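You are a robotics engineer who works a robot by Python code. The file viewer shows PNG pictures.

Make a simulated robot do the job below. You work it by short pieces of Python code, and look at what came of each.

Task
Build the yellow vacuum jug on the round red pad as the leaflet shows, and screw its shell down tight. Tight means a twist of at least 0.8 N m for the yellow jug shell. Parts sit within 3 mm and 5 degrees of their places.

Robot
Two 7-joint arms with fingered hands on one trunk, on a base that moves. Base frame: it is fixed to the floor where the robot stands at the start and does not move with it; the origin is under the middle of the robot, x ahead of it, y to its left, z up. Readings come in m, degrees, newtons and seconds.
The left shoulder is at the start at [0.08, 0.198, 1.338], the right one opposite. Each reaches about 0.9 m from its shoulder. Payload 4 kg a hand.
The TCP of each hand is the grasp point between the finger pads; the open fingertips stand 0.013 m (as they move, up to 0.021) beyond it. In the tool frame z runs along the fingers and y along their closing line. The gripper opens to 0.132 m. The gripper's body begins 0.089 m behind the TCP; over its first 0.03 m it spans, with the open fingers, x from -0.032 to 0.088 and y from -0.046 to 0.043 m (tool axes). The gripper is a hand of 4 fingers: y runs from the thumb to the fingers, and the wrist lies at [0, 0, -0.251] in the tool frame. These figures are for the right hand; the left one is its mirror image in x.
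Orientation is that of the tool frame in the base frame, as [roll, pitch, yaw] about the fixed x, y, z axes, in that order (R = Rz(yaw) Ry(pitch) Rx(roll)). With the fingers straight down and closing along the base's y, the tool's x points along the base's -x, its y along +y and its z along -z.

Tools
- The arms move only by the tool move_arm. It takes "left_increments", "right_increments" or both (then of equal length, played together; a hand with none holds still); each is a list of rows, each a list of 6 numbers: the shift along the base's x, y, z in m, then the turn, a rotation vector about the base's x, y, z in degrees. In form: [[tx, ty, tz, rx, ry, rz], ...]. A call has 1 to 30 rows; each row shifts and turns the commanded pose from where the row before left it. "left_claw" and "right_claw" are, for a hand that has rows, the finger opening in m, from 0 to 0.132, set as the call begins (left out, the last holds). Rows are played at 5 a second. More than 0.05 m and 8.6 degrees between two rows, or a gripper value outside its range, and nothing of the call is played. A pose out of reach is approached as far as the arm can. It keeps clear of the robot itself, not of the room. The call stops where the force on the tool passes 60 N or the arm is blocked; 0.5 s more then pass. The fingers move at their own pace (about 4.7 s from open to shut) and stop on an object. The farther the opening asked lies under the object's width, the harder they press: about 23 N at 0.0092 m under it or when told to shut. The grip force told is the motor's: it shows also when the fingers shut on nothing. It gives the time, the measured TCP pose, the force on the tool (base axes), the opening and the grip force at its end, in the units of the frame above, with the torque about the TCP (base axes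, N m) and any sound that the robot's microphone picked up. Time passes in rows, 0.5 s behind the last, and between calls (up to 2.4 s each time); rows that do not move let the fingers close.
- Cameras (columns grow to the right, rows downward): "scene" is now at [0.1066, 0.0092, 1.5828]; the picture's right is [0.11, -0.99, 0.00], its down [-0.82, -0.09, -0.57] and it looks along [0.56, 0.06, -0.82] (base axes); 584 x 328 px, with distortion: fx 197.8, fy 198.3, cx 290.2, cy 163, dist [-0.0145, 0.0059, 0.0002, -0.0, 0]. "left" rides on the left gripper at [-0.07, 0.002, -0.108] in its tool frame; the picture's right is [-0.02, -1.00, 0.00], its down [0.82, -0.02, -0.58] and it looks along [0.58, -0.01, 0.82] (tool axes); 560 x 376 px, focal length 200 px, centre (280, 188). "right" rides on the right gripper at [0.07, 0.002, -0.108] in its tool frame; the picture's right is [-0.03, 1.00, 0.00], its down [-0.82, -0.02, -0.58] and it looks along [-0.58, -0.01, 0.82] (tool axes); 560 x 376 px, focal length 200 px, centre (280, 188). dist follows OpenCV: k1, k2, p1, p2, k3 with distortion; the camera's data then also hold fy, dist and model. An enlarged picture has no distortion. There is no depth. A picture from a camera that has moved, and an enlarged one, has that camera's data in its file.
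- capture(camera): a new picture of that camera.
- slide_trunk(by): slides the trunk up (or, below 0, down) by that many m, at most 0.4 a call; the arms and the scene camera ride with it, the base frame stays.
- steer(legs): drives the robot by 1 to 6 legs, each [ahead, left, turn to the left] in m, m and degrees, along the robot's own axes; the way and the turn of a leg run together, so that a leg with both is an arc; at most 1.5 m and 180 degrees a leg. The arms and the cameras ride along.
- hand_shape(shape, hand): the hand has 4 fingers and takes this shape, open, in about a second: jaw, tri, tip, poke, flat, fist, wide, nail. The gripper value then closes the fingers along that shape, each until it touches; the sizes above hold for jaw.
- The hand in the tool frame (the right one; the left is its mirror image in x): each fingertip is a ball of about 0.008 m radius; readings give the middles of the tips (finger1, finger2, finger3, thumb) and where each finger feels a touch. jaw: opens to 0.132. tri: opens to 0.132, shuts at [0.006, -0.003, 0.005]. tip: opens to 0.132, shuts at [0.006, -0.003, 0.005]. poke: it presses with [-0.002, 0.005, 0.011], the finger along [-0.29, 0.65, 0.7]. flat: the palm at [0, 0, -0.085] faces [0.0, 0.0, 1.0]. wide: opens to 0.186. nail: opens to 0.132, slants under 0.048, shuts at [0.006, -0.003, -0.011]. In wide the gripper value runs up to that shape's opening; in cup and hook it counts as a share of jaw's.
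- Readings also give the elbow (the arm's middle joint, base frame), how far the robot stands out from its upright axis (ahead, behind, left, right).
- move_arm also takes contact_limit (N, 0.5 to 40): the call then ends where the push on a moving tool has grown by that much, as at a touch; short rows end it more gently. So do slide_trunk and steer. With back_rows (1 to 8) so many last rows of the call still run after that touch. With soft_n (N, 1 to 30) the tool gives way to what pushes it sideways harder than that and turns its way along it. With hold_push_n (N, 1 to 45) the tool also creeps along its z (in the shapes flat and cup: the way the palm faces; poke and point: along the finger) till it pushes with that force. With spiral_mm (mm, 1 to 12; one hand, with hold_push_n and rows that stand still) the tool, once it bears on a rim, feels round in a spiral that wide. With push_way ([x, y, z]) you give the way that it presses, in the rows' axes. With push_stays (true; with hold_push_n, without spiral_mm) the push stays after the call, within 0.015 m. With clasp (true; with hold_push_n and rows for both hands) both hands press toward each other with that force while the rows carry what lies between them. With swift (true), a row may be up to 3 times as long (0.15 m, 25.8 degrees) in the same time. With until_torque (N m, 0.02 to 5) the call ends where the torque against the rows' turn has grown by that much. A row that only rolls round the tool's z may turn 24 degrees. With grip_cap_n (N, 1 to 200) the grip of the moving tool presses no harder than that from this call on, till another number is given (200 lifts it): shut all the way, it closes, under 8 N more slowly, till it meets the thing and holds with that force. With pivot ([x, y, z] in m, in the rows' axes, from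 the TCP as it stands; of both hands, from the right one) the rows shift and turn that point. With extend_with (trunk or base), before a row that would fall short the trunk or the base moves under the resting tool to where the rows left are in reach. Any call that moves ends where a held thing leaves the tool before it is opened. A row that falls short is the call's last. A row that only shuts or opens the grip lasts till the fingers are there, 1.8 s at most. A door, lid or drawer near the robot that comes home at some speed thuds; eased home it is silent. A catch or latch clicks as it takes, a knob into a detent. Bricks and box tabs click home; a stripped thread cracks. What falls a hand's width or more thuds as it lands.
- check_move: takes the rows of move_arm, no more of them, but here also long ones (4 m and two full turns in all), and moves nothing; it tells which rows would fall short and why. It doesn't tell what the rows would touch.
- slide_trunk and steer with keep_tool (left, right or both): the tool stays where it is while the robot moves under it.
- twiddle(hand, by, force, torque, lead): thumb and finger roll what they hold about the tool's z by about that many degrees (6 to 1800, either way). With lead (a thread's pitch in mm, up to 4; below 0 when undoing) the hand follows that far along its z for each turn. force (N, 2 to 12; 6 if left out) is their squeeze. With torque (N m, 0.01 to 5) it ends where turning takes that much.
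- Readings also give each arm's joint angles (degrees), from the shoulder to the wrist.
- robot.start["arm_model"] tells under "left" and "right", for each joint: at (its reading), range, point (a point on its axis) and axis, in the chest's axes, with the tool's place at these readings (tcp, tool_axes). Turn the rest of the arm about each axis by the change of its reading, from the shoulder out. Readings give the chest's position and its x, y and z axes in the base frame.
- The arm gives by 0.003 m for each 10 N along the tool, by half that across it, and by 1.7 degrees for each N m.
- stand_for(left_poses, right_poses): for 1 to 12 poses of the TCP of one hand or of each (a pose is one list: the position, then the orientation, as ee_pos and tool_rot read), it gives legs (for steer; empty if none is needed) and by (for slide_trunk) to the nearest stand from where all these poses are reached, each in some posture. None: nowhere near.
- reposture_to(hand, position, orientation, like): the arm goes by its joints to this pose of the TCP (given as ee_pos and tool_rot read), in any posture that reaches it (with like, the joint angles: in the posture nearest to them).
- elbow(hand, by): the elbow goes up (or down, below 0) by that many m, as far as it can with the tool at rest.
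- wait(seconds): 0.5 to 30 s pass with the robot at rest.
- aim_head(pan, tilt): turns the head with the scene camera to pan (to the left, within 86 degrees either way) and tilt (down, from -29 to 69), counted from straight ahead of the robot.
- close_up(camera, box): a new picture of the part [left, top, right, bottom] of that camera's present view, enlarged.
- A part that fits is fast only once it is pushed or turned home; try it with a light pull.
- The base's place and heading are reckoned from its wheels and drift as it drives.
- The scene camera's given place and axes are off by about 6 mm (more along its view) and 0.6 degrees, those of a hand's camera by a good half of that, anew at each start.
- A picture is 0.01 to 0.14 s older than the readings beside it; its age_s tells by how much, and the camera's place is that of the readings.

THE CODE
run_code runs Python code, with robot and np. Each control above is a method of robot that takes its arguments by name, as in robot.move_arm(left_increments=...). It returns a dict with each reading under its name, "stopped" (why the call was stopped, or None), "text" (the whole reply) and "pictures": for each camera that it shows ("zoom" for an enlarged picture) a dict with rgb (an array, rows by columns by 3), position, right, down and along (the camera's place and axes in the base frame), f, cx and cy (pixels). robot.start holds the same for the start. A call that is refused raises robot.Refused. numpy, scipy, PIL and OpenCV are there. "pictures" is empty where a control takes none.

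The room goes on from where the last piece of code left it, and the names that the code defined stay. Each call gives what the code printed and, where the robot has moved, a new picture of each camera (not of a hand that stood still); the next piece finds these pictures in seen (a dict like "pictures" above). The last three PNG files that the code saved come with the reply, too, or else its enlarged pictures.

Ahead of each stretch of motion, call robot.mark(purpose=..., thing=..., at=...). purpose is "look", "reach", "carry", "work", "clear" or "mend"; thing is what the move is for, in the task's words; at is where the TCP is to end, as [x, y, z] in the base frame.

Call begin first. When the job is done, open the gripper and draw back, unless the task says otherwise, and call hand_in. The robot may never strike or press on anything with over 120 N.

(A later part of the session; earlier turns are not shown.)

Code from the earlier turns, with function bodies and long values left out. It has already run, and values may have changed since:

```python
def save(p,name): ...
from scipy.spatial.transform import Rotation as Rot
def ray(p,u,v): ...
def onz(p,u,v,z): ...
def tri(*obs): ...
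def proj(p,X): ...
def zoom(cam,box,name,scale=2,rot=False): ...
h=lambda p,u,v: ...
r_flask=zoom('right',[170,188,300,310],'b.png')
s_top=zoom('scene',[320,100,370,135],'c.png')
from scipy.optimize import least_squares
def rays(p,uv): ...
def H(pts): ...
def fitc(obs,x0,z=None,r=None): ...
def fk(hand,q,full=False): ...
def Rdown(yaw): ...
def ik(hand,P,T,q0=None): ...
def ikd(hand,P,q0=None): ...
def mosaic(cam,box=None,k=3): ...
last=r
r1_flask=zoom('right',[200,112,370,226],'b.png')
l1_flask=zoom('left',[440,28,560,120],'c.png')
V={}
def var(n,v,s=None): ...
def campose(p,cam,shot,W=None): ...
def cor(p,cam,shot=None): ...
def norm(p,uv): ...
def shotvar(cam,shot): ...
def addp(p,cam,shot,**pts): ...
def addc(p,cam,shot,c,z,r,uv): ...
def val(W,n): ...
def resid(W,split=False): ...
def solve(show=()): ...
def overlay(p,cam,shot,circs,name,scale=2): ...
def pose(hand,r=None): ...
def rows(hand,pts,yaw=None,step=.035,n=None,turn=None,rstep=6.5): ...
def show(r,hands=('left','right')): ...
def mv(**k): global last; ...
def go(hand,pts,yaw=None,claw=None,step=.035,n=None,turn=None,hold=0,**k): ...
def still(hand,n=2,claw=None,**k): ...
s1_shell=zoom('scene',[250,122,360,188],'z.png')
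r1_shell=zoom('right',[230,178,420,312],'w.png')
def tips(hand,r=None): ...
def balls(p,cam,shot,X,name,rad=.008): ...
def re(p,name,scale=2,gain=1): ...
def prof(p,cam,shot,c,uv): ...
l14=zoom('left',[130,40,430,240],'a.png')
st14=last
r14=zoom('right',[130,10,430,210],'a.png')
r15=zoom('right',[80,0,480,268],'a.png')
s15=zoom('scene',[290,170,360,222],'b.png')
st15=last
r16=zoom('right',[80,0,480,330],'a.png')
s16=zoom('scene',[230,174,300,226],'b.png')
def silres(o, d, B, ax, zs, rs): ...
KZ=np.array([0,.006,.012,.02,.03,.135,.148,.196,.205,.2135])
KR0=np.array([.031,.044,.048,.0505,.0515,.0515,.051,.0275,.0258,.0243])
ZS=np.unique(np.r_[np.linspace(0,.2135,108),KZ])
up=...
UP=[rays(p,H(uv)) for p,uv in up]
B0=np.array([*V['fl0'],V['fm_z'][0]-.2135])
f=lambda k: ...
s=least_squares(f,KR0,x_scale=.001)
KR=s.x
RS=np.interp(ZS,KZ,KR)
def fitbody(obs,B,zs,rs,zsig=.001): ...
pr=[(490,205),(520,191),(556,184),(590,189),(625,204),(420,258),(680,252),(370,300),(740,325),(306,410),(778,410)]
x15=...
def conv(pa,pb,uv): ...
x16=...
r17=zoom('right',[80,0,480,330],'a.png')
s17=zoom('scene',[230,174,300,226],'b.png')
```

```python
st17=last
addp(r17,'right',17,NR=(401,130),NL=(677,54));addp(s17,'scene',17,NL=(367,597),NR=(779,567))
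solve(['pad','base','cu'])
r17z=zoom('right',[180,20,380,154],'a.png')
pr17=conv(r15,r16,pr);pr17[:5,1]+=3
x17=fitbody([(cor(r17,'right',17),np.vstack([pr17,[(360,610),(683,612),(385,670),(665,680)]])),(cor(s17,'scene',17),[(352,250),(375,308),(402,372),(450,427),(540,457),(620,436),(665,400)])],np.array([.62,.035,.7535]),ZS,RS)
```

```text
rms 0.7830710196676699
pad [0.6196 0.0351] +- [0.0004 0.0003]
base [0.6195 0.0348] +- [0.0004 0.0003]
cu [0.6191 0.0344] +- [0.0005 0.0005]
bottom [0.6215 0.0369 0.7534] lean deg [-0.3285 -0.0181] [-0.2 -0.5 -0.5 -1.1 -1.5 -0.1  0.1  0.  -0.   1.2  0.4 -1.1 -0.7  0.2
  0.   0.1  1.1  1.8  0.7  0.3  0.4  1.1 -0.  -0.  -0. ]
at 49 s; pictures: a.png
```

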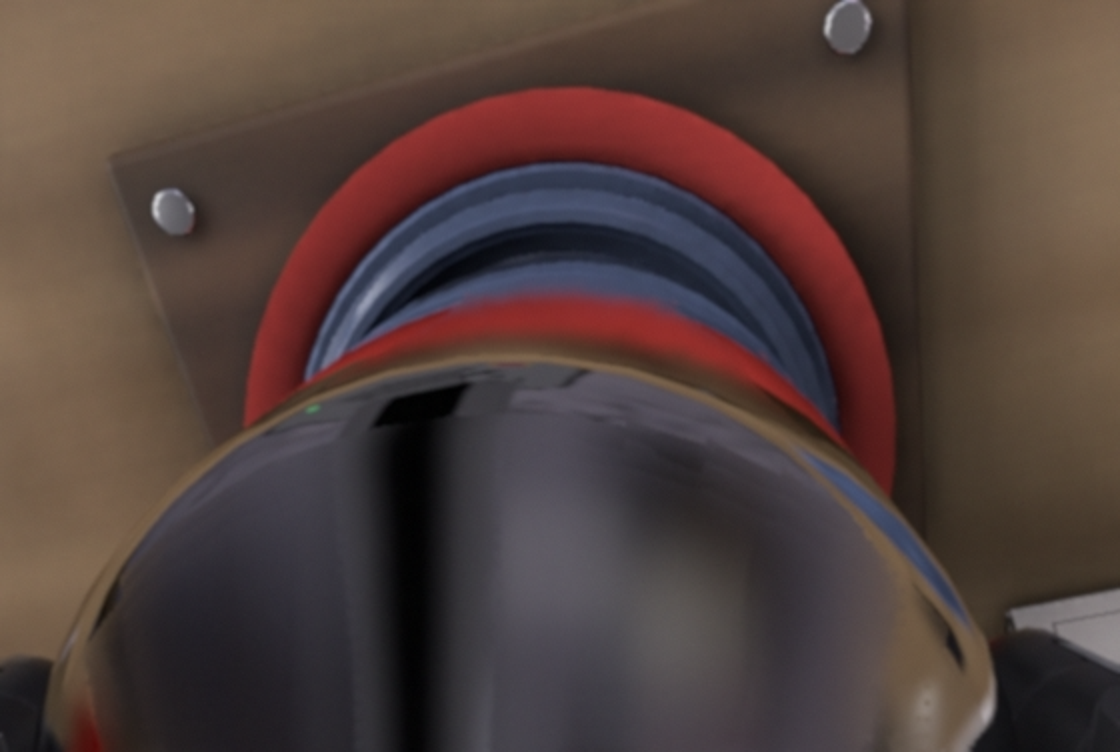

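```python
mv(right_increments=[[-0.0008,-0.001,0.0008,0,0,0],[-0.0009,-0.0011,0,0,0,0],[0]*6,[0,0,-0.0016,0,0,0],[0]*6])
r18=zoom('right',[180,20,380,154],'a.png')
s18=zoom('scene',[245,196,285,226],'b.png')
r18b=zoom('right',[80,0,480,330],'c.png')
```

```text
t 50.4 stopped: None chest [0.1781, -0.1353, 1.338]
right ee_pos=[0.6216, 0.0365, 0.8932] tool_rot=[-178.0, -0.1, -180.0] force=[-0.6, -0.7, -1.8] wrist_torque=[-0.04, 0.01, 0.02] gripper_width=0.0933 finger_force=17.8 joint angles=[-46.0, 20.6, 35.7, 45.8, 131.9, 129.8, 88.8] fingertips=[[0.0178, 0.0541, 0.0055], [-0.0178, 0.0526, 0.006], [-0.0182, -0.0522, 0.0054], [0.0178, -0.0563, 0.0061]]
  > right_touch: [[0.016, 0.0502, 0.0061], [-0.0162, 0.05, 0.0055], [-0.0163, -0.0485, 0.0065], [0.0176, -0.0516, 0.0006]]
  > right joints allow a turn about the tool's z of: [90.0, -270.0]
at 50 s; pictures: scene, a.png, b.png, c.png
```

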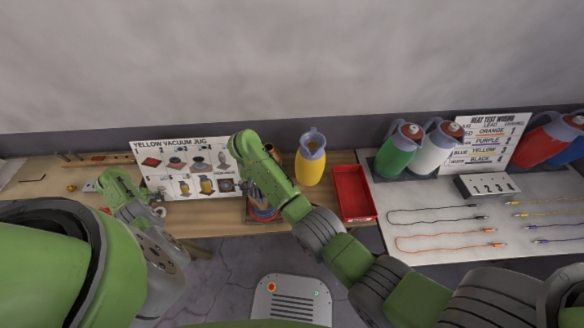

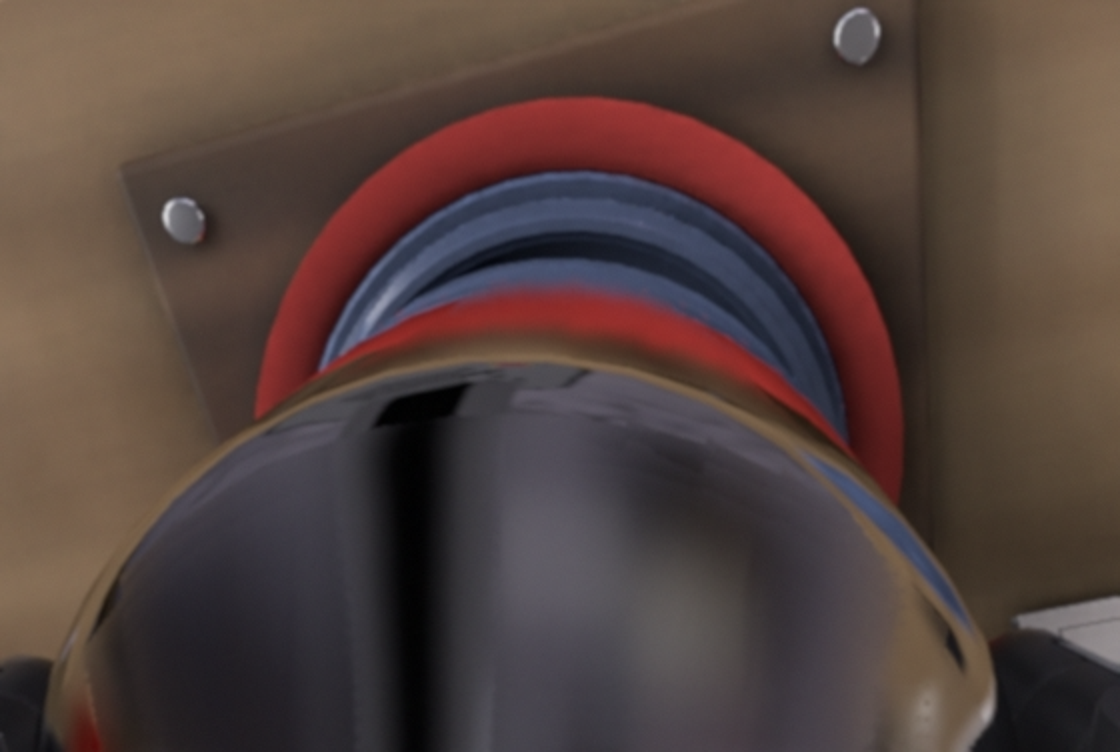

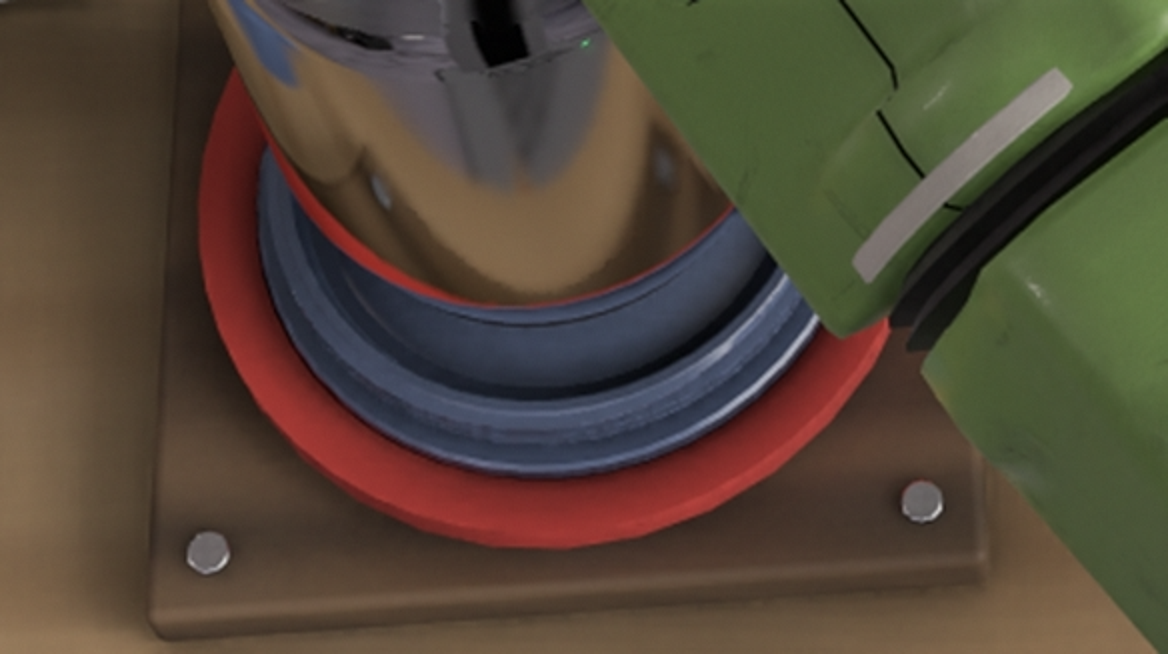

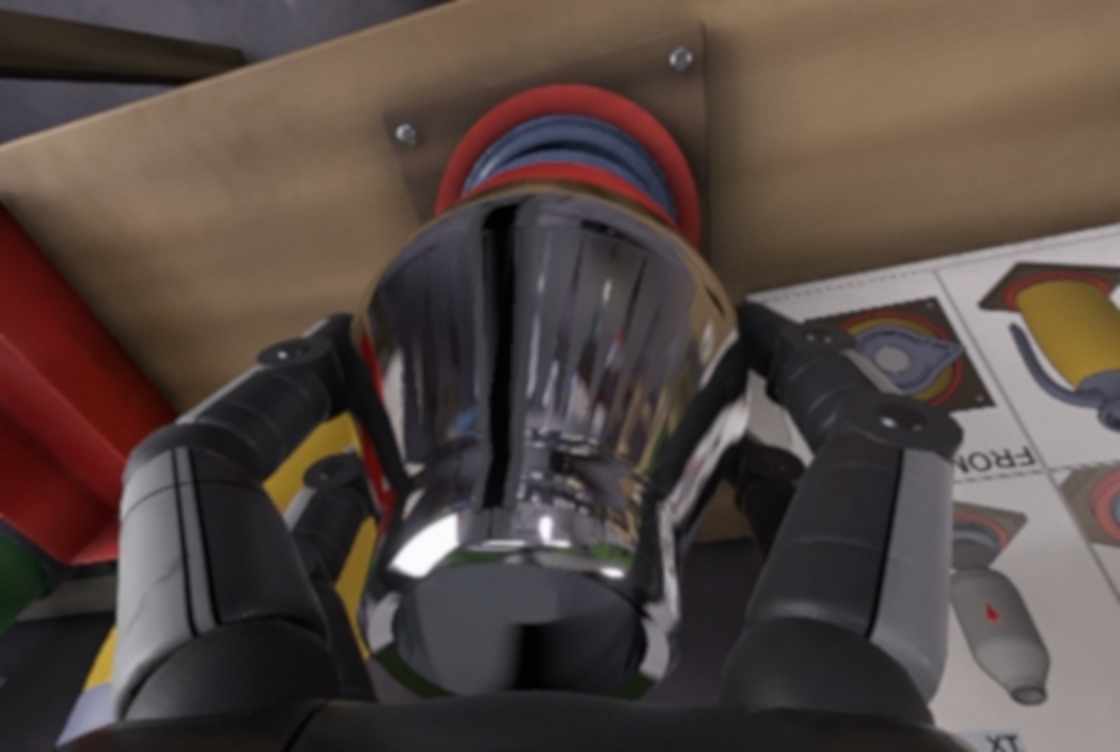

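```python
mv(right_increments=[[0,0,-0.001,0,0,0],[0]*6])
robot.mark(purpose='clear',thing='silver flask',at=[0.622,0.036,1.0])
still('right',3,claw=0.132)
r19=zoom('right',[80,0,480,330],'a.png')
s19=zoom('scene',[245,196,285,226],'b.png')
s19_shell=zoom('scene',[260,124,370,188],'c.png')
```

```text
t 50.9 stopped: None chest [0.1778, -0.1356, 1.3381]
right ee_pos=[0.6211, 0.0365, 0.8931] tool_rot=[-178.1, 0.0, -180.0] force=[0.8, -0.1, -0.1] wrist_torque=[-0.02, 0.0, 0.04] gripper_width=0.0932 finger_force=17.7 joint angles=[-46.0, 20.5, 35.6, 45.9, 131.9, 129.7, 88.9] fingertips=[[0.0178, 0.0541, 0.0055], [-0.0178, 0.0526, 0.006], [-0.0182, -0.0522, 0.0054], [0.0178, -0.0563, 0.0061]]
  > right_touch: [[0.0164, 0.0504, 0.0058], [-0.0149, 0.0492, 0.0058], [-0.0161, -0.0478, 0.0057], [0.0182, -0.0509, 0.0013]]
  > right joints allow a turn about the tool's z of: [90.0, -270.0]
t 52.9 stopped: None chest [0.1778, -0.1355, 1.338]
right ee_pos=[0.6212, 0.0358, 0.892] tool_rot=[-178.0, -0.1, -180.0] force=[-0.2, -0.1, 0.1] wrist_torque=[-0.03, 0.01, 0.0] gripper_width=0.1306 finger_force=0.0 joint angles=[-46.0, 20.5, 35.5, 46.0, 132.0, 129.5, 89.0] fingertips=[[0.0185, 0.0747, 0.0055], [-0.0181, 0.0734, 0.0049], [-0.0187, -0.0737, 0.0045], [0.0177, -0.0745, 0.0047]]
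  > left_mean force: [-0.02, -0.15, 0.07]
  > right_mean force: [0.13, 0.1, 0.73]
  > right joints allow a turn about the tool's z of: [90.0, -270.0]
at 53 s; pictures: scene, right, a.png, b.png, c.png
```

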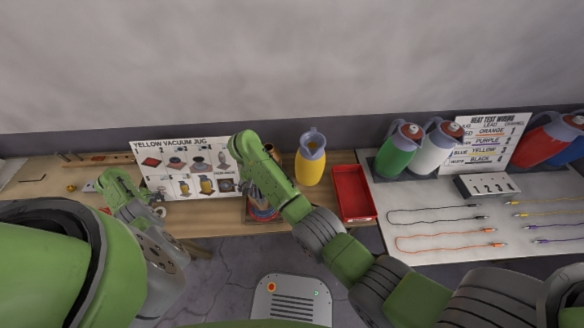

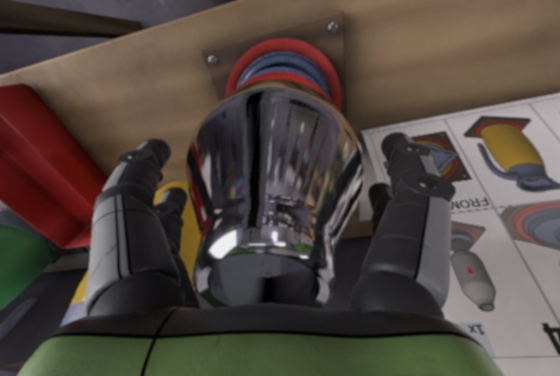

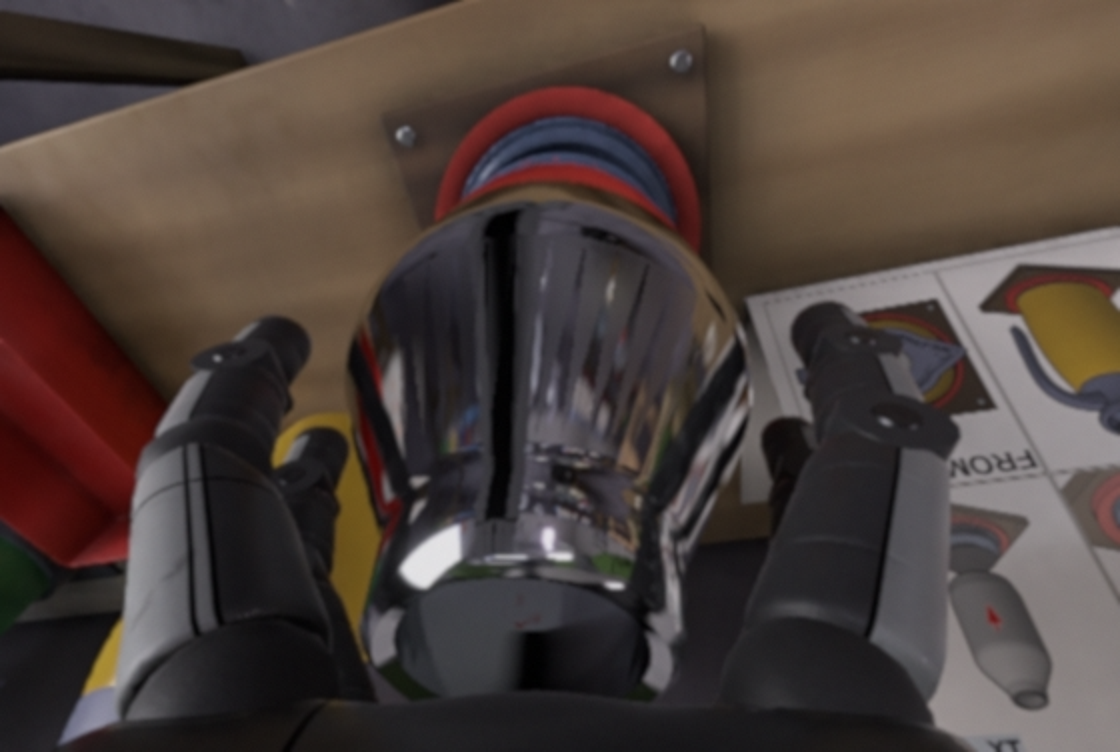

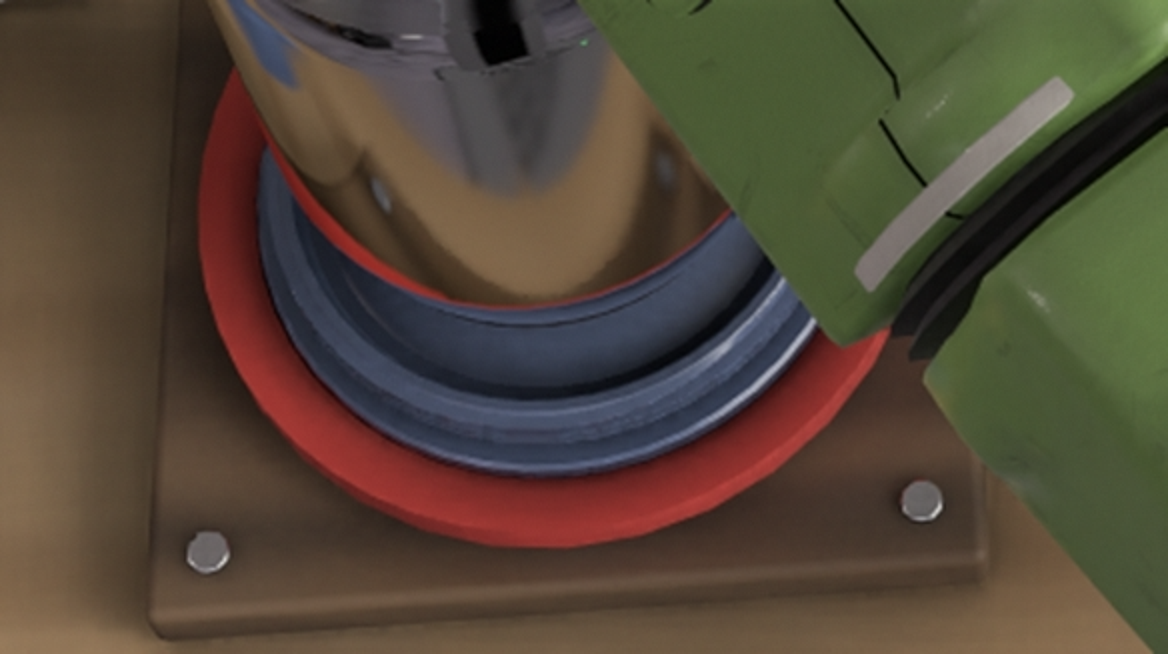

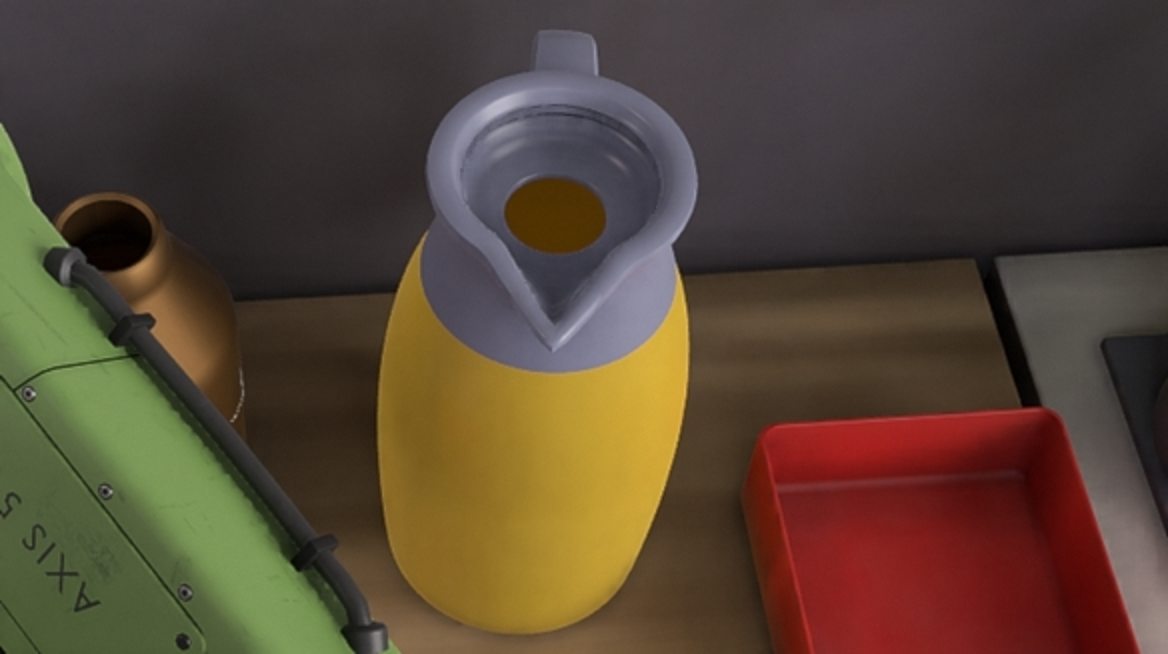

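```python
st19=last
var('sh0',[.812,-.157],1)
for n,v in dict(sc_z=.91,sc_r=.055,sh_z=.95,sh_r=.02,st_z=.975,st_r=.054,sb_z=.70,sb_r=.064).items(): var(n,v,.02)
var('spout',[.7255,-.157,.97],1)
addp(s_top,'scene',0,spout=(614,517));addp(s1_shell,'scene',1,spout=(645,357));addp(s19_shell,'scene',19,spout=(553,349));addp(r1_shell,'right',1,spout=(650,613))
addp(s19,'scene',19,NL=(208,551),NR=(921,500))
addc(s19_shell,'scene',19,'sh0','sc_z','sc_r',[(421,275),(440,322),(490,361),(550,373),(610,362),(655,332),(675,290)])
addc(s1_shell,'scene',1,'sh0','sc_z','sc_r',[(519,285),(540,335),(590,370),(645,381),(705,370),(748,340),(767,300)])
addc(s_top,'scene',0,'sh0','sc_z','sc_r',[(325,425),(352,500),(430,565),(510,594),(690,571),(742,520)])
addc(r1_shell,'right',1,'sh0','sc_z','sc_r',[(389,565),(420,513),(490,476),(580,462),(660,471),(720,500),(742,530)])
addc(s19_shell,'scene',19,'sh0','sh_z','sh_r',[(504,215),(520,188),(555,178),(592,190),(607,217),(590,244),(555,254),(518,242)])
addc(s_top,'scene',0,'sh0','sh_z','sh_r',[(483,330),(505,296),(560,286),(625,307),(654,350),(635,385),(580,398)])
addc(s19_shell,'scene',19,'sh0','st_z','st_r',[(426,170),(445,118),(495,82),(560,71),(630,87),(680,128),(698,180),(685,225),(435,210)])
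addc(s_top,'scene',0,'sh0','st_z','st_r',[(369,250),(385,185),(450,128),(560,106),(680,125),(770,180),(819,280),(795,355),(380,300)])
addc(s19_shell,'scene',19,'sh0','sb_z','sb_r',[(440,615),(480,630),(520,634),(560,627),(600,608)])
addc(r_flask,'right',0,'sh0','sb_z','sb_r',[(650,288),(690,279),(730,279),(770,283),(800,291)])
addc(r1_shell,'right',1,'sh0','sb_z','sb_r',[(520,25),(555,32),(585,48)])
solve(['sh0','spout','sc_z','sc_r','sh_z','sh_r','st_z','st_r','sb_z','sb_r','pad'])
c=V['sh0']
print(prof(r1_shell,'right',1,c,[(329,300),(345,430),(387,572),(405,630),(418,680),(424,720),(620,100),(680,220),(725,360),(745,500)]))
print(prof(r_flask,'right',0,c,[(850,360),(862,450),(867,560),(860,700),(523,700),(530,600),(548,510)]))
for z in(.93,.94,.95): print('handle',onz(cor(s19_shell,'scene',19),*H((566,31)),z))
print('handle',tri((cor(s_top,'scene',0),*H((555,64))),(cor(s19_shell,'scene',19),*H((566,31)))))
print('wall',onz(cor(s19_shell,'scene',19),*H((700,272)),.6985),onz(cor(s19_shell,'scene',19),*H((300,297)),.6985))
print('copper',fitc([(cor(s1_shell,'scene',1),H([(160,245),(180,215),(215,206),(250,217),(266,245),(250,280),(213,292),(175,278)]))],[.8,0,.9,.02],z=.912))
overlay(r1_shell,'right',1,[('sh0',k+'_z',k+'_r') for k in('sc','sh','st','sb')],'a.png')
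```

```text
rms 0.7759649916814222
sh0 [ 0.8118 -0.1554] +- [0.0012 0.0005]
spout [ 0.7263 -0.1568  0.9694] +- [0.0013 0.0005 0.0014]
sc_z [0.9092] +- [0.0015]
sc_r [0.0538] +- [0.0003]
sh_z [0.9436] +- [0.0015]
sh_r [0.0205] +- [0.0002]
st_z [0.9712] +- [0.0015]
st_r [0.0539] +- [0.0002]
sb_z [0.7013] +- [0.0019]
sb_r [0.0639] +- [0.0012]
pad [0.6196 0.0351] +- [0.0004 0.0003]
[[0.7993 0.0704]
 [0.8578 0.0656]
 [0.9083 0.0539]
 [0.9261 0.0496]
 [0.9403 0.0468]
 [0.9511 0.046 ]
 [0.7081 0.0635]
 [0.787  0.0691]
 [0.8522 0.0665]
 [0.9006 0.0577]]
[[0.6994 0.0625]
 [0.7514 0.0679]
 [0.8056 0.0694]
 [0.8633 0.0657]
 [0.8706 0.0653]
 [0.8325 0.0705]
 [0.7927 0.071 ]]
handle [ 0.9293 -0.155   0.93  ]
handle [ 0.9193 -0.1546  0.94  ]
handle [ 0.9094 -0.1541  0.95  ]
handle (array([ 0.911 , -0.1543,  0.9482]), [0.00017445553564516604, 0.00017445553564517853])
wall [ 0.9849 -0.2478  0.6985] [ 0.9421 -0.0312  0.6985]
copper (array([0.8051, 0.0313, 0.912 , 0.0237]), 0.0006968736642626754)
at 53 s; pictures: a.png
```

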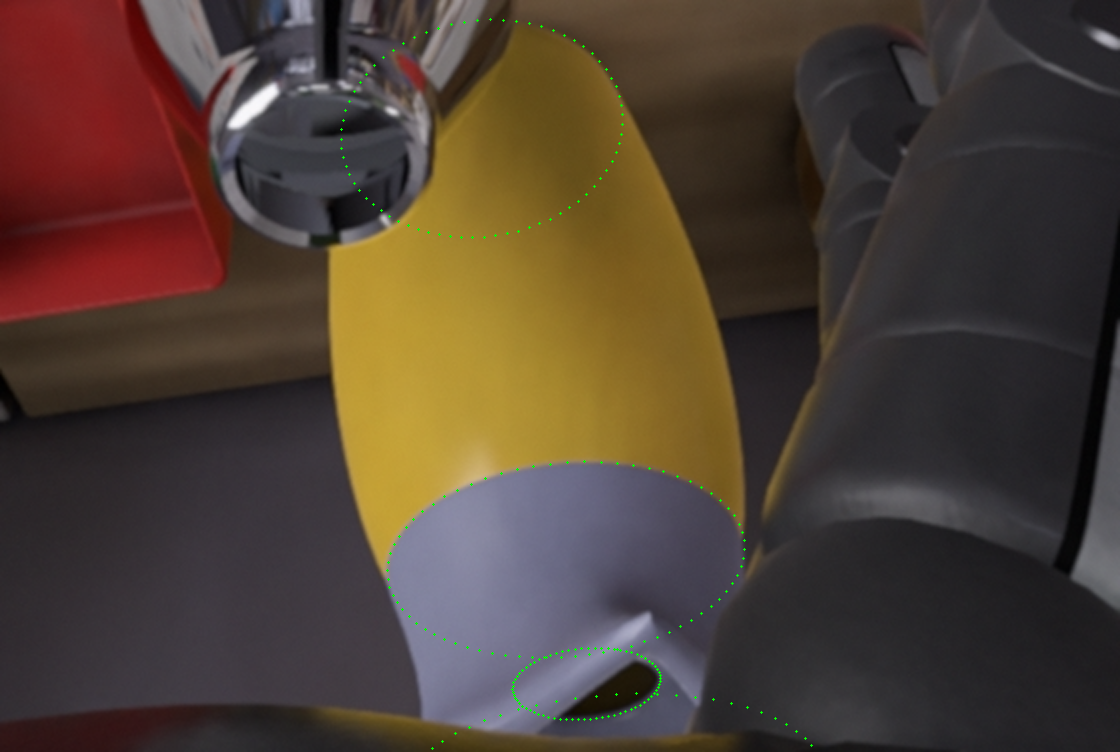

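```python
LM={'left':st14,'right':last}
def mv(**k):
    global last
    last=robot.move_arm(**k);hs=[hd for hd in('left','right') if hd+'_increments' in k]
    for hd in hs: LM[hd]=last
    show(last,hs);return last
def pose(hand,r=None):
    r=r or LM[hand]
    return np.array(r[hand+'_ee_pos'],float),Rot.from_euler('xyz',r[hand+'_tool_rot'],degrees=True)
n_=np.array([.9826,.1857]);q=cor(l14,'left',14)
print('leaflet edge from ring',[(onz(q,*H(uv),.701)[:2]-V['ring0'])@n_ for uv in[(268,340),(307,535)]])
Rr=rows('right',[[0.621,0.036,0.95],[0.623,0.034,1.0],[0.66,-0.005,1.025],[0.78,-0.125,1.025],[*V['sh0'],1.005]],yaw=181,n=14)
Lr=rows('left',[[*V['ring0'],0.735],[*V['ring0'],0.719]],yaw=100.7,n=6)+[[0]*6]*8
print(robot.check_move(left_increments=Lr,right_increments=Rr)['text'])
robot.mark(purpose='reach',thing='white ring (left hand) and yellow jug shell (right hand)',at=[*V['ring0'],0.713])
mv(left_increments=Lr+[[0]*6],right_increments=Rr+[[0]*6],left_claw=0.066)
l20=zoom('left',[130,60,430,260],'a.png')
r20=zoom('right',[130,0,430,240],'b.png')
s20=zoom('scene',[215,150,320,226],'c.png')
```

```text
leaflet edge from ring [np.float64(0.060970001574928503), np.float64(0.06087049789827909)]
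every row is in reach
left fingertips at the last pose, as now bent (base frame): [[0.576, 0.502, 0.715], [0.569, 0.538, 0.715], [0.479, 0.521, 0.715], [0.485, 0.485, 0.715]]
right fingertips at the last pose, as now bent (base frame): [[0.793, -0.082, 1.0], [0.829, -0.081, 1.0], [0.831, -0.229, 1.0], [0.795, -0.23, 1.0]]
t 57.0 stopped: None chest [0.1792, -0.1368, 1.3385]
left ee_pos=[0.527, 0.5121, 0.7203] tool_rot=[-179.8, -0.1, 100.8] force=[0.3, -0.6, -0.2] wrist_torque=[-0.01, 0.0, -0.01] gripper_width=0.0656 finger_force=0.1 joint angles=[58.9, 41.2, 6.4, 19.2, 22.2, -78.8, -25.7] fingertips=[[-0.017, 0.0402, 0.0047], [0.0182, 0.0403, 0.0048], [0.0179, -0.0408, 0.0053], [-0.0176, -0.041, 0.0049]]
right ee_pos=[0.814, -0.1568, 1.0049] tool_rot=[-179.9, 0.2, -179.0] force=[-0.1, 0.5, 0.2] wrist_torque=[-0.02, -0.01, -0.02] gripper_width=0.1306 finger_force=0.1 joint angles=[-17.7, 39.6, 38.8, 27.1, 130.9, 133.1, 57.7] fingertips=[[0.0185, 0.0747, 0.0055], [-0.0181, 0.0734, 0.0049], [-0.0187, -0.0737, 0.0045], [0.0177, -0.0745, 0.0047]]
  > left joints allow a turn about the tool's z of: [140.0, -200.0]
  > right joints allow a turn about the tool's z of: [120.0, -230.0]
at 57 s; pictures: scene, right, left, a.png, b.png, c.png
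```

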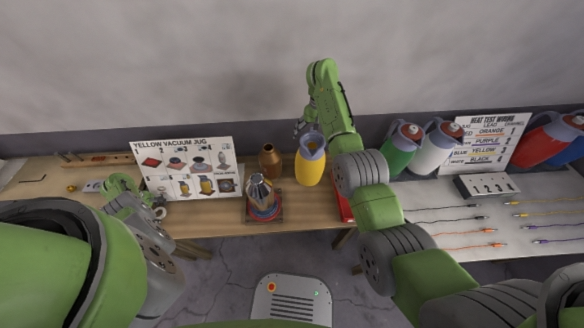

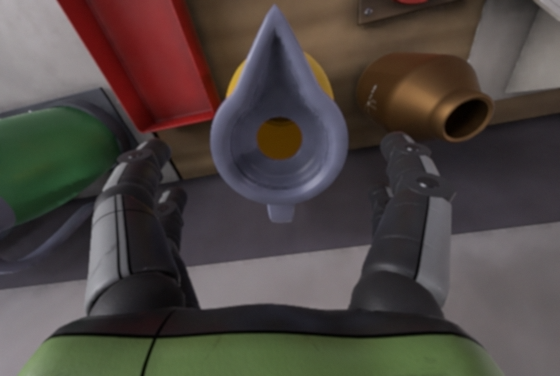

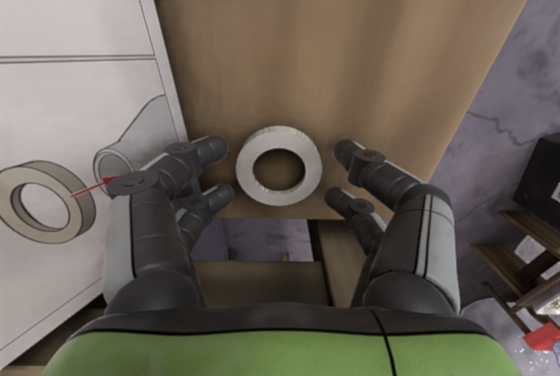

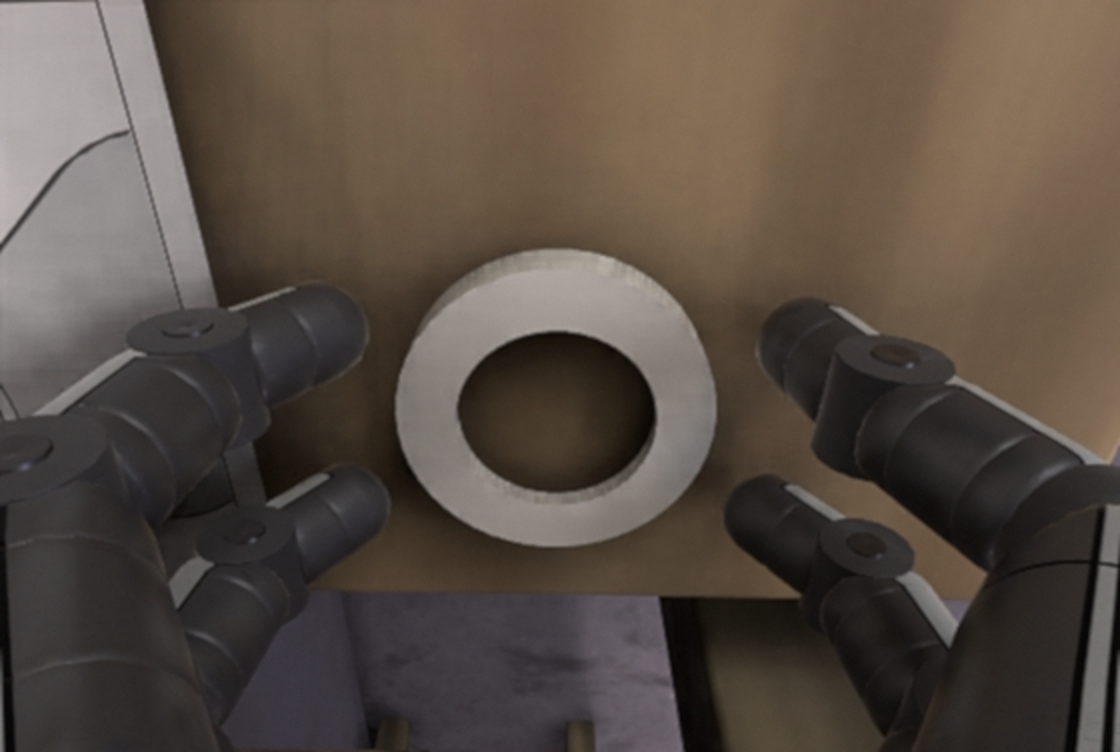

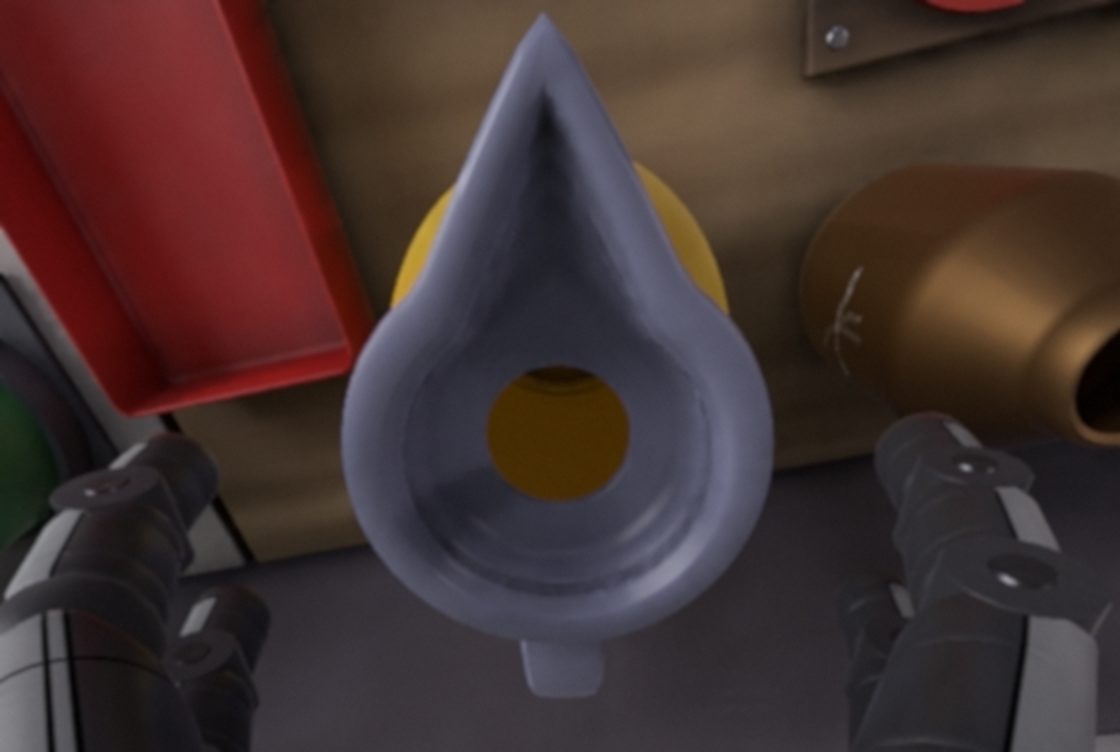

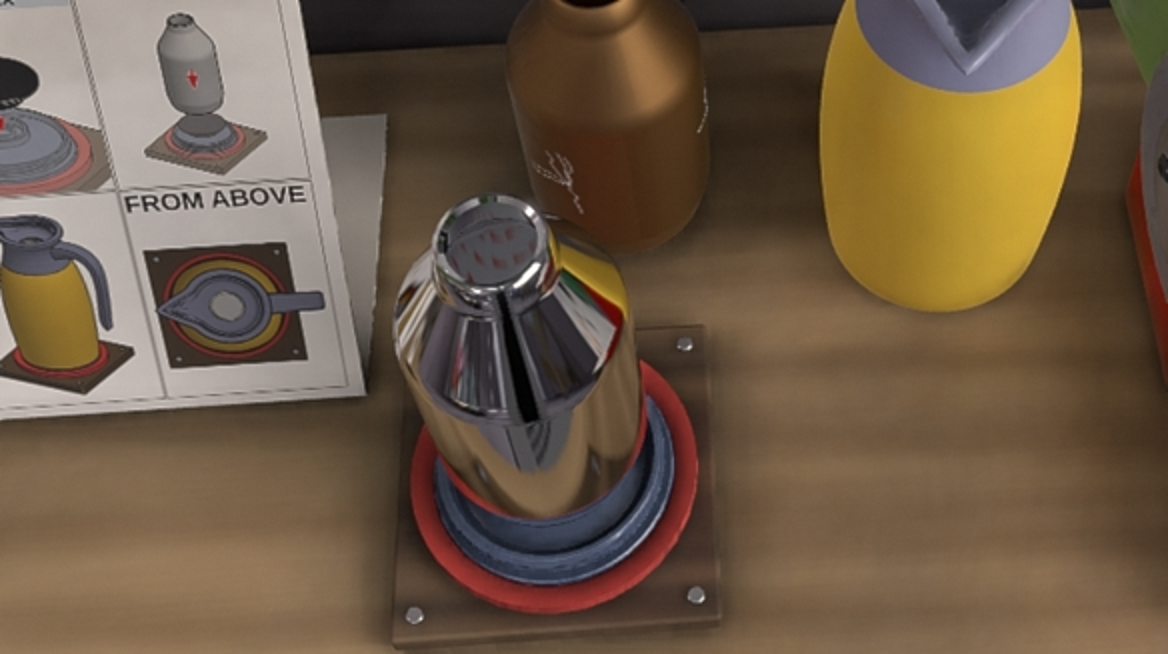

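```python
st20=last
s20m=zoom('scene',[238,168,276,190],'b.png')
addc(l20,'left',20,'ring0','rh_z','ro_r',[(396,405),(443,310),(556,268),(670,311),(717,407),(670,505),(556,547),(443,504)])
addc(r20,'right',20,'sh0','sh_z','sh_r',[(486,433),(507,386),(558,366),(609,386),(630,433),(609,482),(558,502),(507,482)])
addc(r20,'right',20,'sh0','st_z','st_r',[(342,435),(360,358),(385,550),(470,620),(560,643),(650,622),(730,555),(773,435),(755,360)])
addp(r20,'right',20,FR=(838,38));addp(s20,'scene',20,NL=(414,615),NR=(696,594),FR=(684,344))
solve(['ring0','rh_z','rb_z','sh0','st_z','sh_z','pad'])
P,_=pose('left');d=V['ring0']-P[:2]
mv(left_increments=[[d[0],d[1],-0.003,0,0,0],[0,0,-0.002,0,0,0]]+[[0,0,-0.001,0,0,0]]*3,contact_limit=3)
l21=zoom('left',[130,60,430,260],'a.png')
```

```text
rms 0.7774232652704637
ring0 [0.527  0.5116] +- [0.0004 0.0004]
rh_z [0.7088] +- [0.0012]
rb_z [0.6985] +- [0.0012]
sh0 [ 0.8122 -0.1557] +- [0.0007 0.0004]
st_z [0.9703] +- [0.0013]
sh_z [0.943] +- [0.0014]
pad [0.6196 0.0352] +- [0.0004 0.0003]
t 58.5 stopped: stopped in row 5 (left hand): the force on the tool changed by as much as was asked; the commanded pose now lies on the row's line, as far along as the tool got chest [0.1791, -0.1371, 1.3385]
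left ee_pos=[0.5283, 0.5108, 0.7135] tool_rot=[-180.0, -0.1, 100.8] force=[0.1, 0.3, 1.0] wrist_torque=[0.03, -0.02, 0.01] gripper_width=0.0657 finger_force=0.1 joint angles=[58.9, 44.1, 2.8, 18.0, 21.3, -76.3, -26.6] fingertips=[[-0.017, 0.0402, 0.0047], [0.0182, 0.0403, 0.0048], [0.0179, -0.0408, 0.0053], [-0.0176, -0.041, 0.0049]]
  > left_touch: [[-0.0197, 0.041, 0.0139], [0.0167, 0.041, 0.0141], -, -]
  > left joints allow a turn about the tool's z of: [140.0, -200.0]
  > stopped in row 5 (left hand): the force on the tool changed by as much as was asked; the commanded pose now lies on the row's line, as far along as the tool got
at 59 s; pictures: scene, left, b.png, a.png
```

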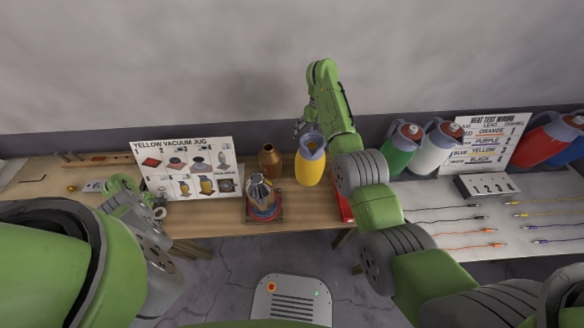

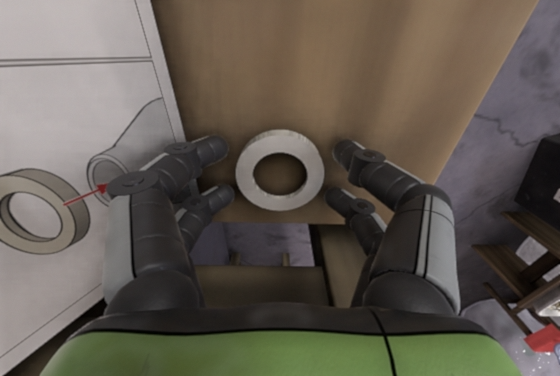

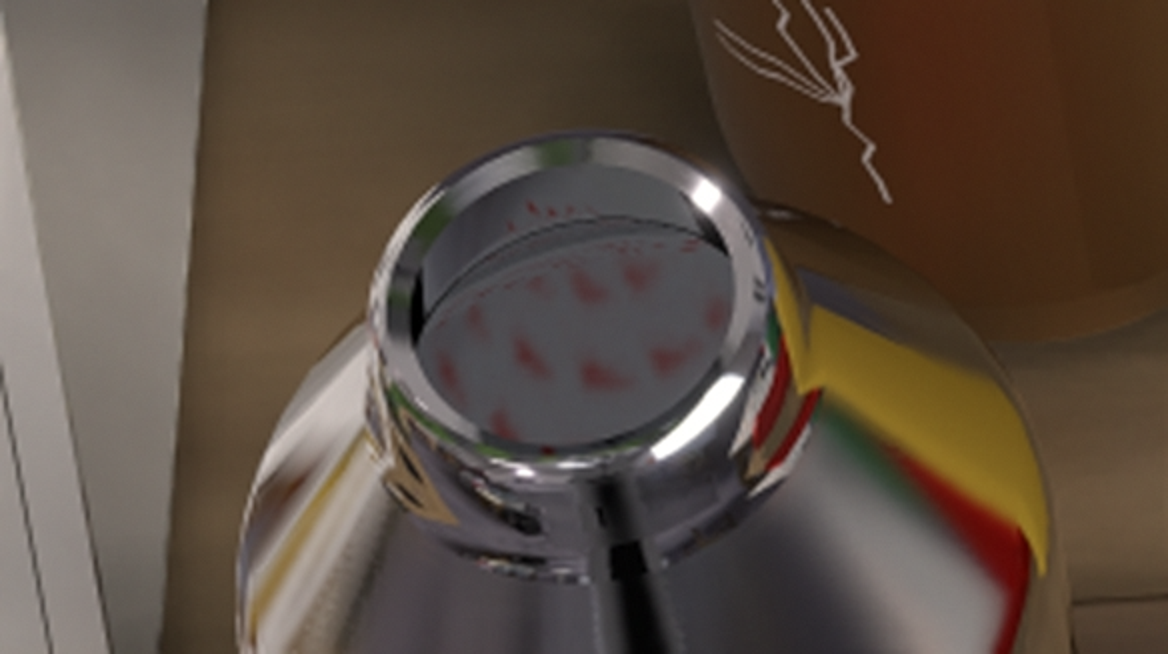

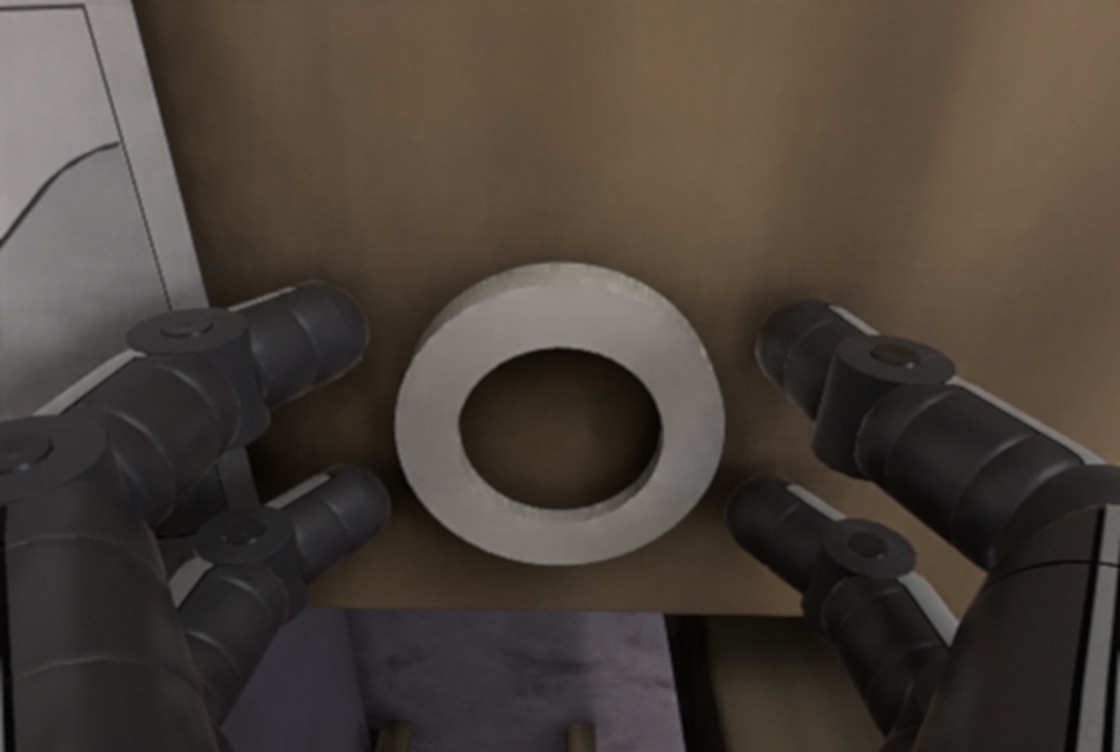

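```python
mv(left_increments=[[-0.0005,0.0003,0.0004,0,0,0]]+[[0]*6]*3,left_claw=0.035,grip_cap_n=8)
l22=zoom('left',[130,60,430,260],'a.png')
q=cor(s20m,'scene',20)
print(fitc([(q,H([(411,330),(440,235),(510,182),(590,165),(680,195),(735,285),(705,372),(630,428),(550,446),(460,415)]))],[.62,.035,.967,.02],z=.967))
print(fitc([(q,H([(368,305),(400,225),(480,153),(590,130),(690,155),(750,215)]))],[.62,.035,.967,.02],z=.967,r=V['fm_r'][0]))
```

```text
t 60.1 stopped: None chest [0.1792, -0.1369, 1.3385]
left ee_pos=[0.5281, 0.512, 0.7147] tool_rot=[-179.9, -0.1, 100.8] force=[-0.2, -0.1, 0.1] wrist_torque=[-0.03, 0.01, 0.01] gripper_width=0.0447 finger_force=7.1 joint angles=[58.9, 45.0, 1.9, 17.7, 21.2, -76.0, -26.7] fingertips=[[-0.018, 0.0281, 0.0049], [0.0173, 0.0295, 0.0048], [0.0183, -0.031, 0.0045], [-0.0175, -0.0305, 0.0051]]
  > left_mean force: [0.31, -0.16, -0.24]
  > left_touch: [[-0.0156, 0.0244, 0.0045], [0.0147, 0.0259, 0.0049], [0.0162, -0.0263, 0.0051], [-0.0152, -0.0246, 0.0051]]
  > right_mean force: [0.42, 0.12, 0.23]
  > left joints allow a turn about the tool's z of: [140.0, -200.0]
(array([0.6185, 0.0338, 0.967 , 0.0192]), 0.00014653515135662078)
(array([0.6186, 0.0342, 0.967 , 0.0242]), 0.00017366329357565194)
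at 60 s; pictures: scene, left, a.png
```

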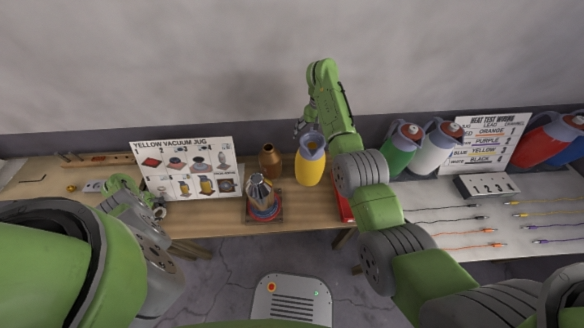

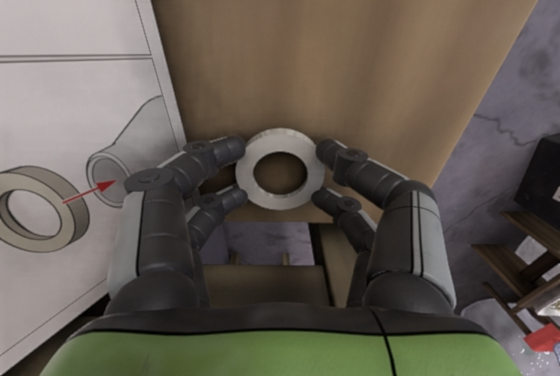

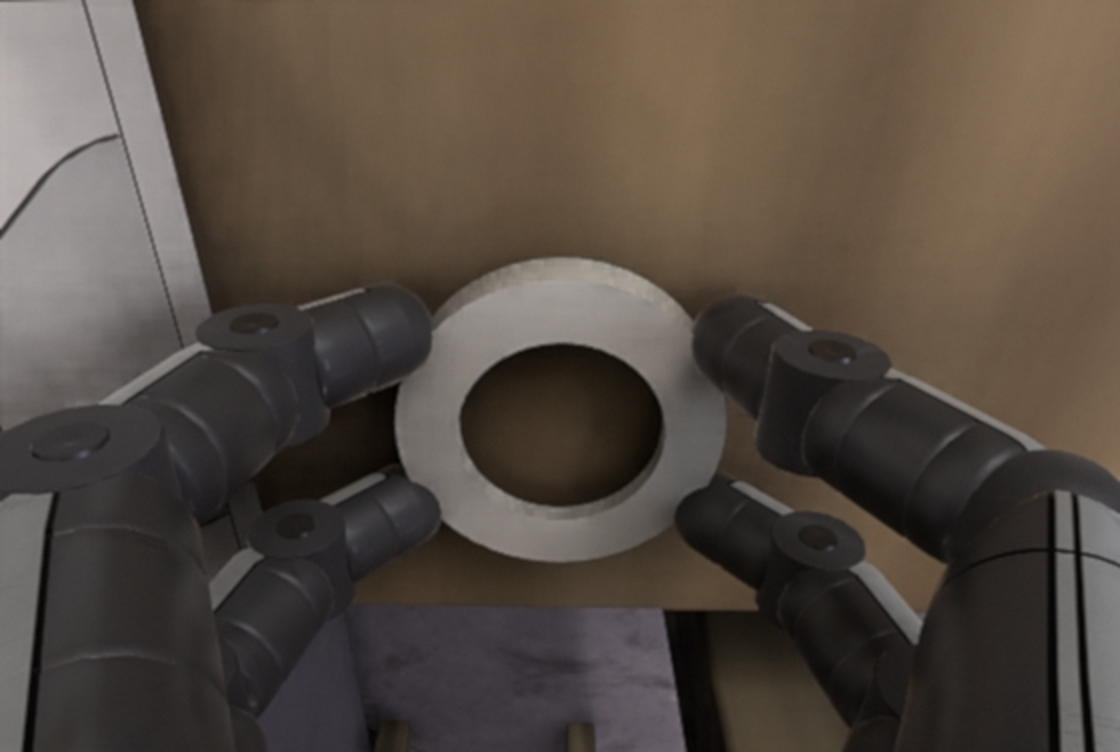

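```python
st22=last
q=cor(l22,'left',22)
rg=[(394,422),(460,312),(560,279),(660,312),(726,425),(660,533),(560,562),(460,532)]
b=fitc([(q,H(rg))],[.53,.51,.71,.03],r=V['ro_r'][0]);off=b[0][:3]-pose('left')[0];print(b,off)
T=np.array([.6187,.0341])-off[:2]
R_=[[0,0,.004,0,0,0],[0,0,.009,0,0,0],[0,-.001,.017,0,0,0]]
P0=LM['left'];tmp=dict(P0);tmp['left_ee_pos']=(np.array(P0['left_ee_pos'])+np.sum(R_,0)[:3]).tolist();LM['left']=tmp
R_+=rows('left',[[0.53,0.495,0.80],[0.545,0.39,0.90],[0.585,0.18,0.99],[0.612,0.065,1.0],[T[0],T[1],0.993]],yaw=100.7,step=.035)+[[0]*6];LM['left']=P0
ck=robot.check_move(left_increments=R_)['text'];print(ck)
if ck.startswith('every row'):
    robot.mark(purpose='carry',thing='white ring',at=[T[0],T[1],0.977])
    mv(left_increments=R_)
    l23=zoom('left',[180,90,380,224],'a.png')
    s23=zoom('scene',[230,160,300,226],'b.png')
    l23w=zoom('left',[130,0,430,230],'c.png')
```

```text
(array([0.5266, 0.5131, 0.7087, 0.0298]), 0.0002545635763817376) [-0.0015  0.0011 -0.006 ]
every row is in reach
left fingertips at the last pose, as now bent (base frame): [[0.651, 0.02, 0.988], [0.645, 0.055, 0.988], [0.585, 0.044, 0.988], [0.593, 0.009, 0.988]]
t 65.3 stopped: None chest [0.1785, -0.1377, 1.3365]
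left ee_pos=[0.619, 0.0319, 0.9943] tool_rot=[-179.9, -0.1, 100.3] force=[-0.2, 0.2, -0.3] wrist_torque=[0.0, -0.03, 0.01] gripper_width=0.0447 finger_force=7.9 joint angles=[-4.5, -32.2, 91.8, 57.4, 69.7, -159.3, 84.6] fingertips=[[-0.018, 0.0281, 0.0049], [0.0173, 0.0295, 0.0048], [0.0183, -0.031, 0.0045], [-0.0177, -0.0291, 0.0053]]
  > left_touch: [[-0.0155, 0.0239, 0.0049], [0.015, 0.0264, 0.0049], [0.0162, -0.025, 0.0045], [-0.0153, -0.025, 0.0054]]
  > left joints allow a turn about the tool's z of: [260.0, -90.0]
at 65 s; pictures: scene, left, a.png, b.png, c.png
```

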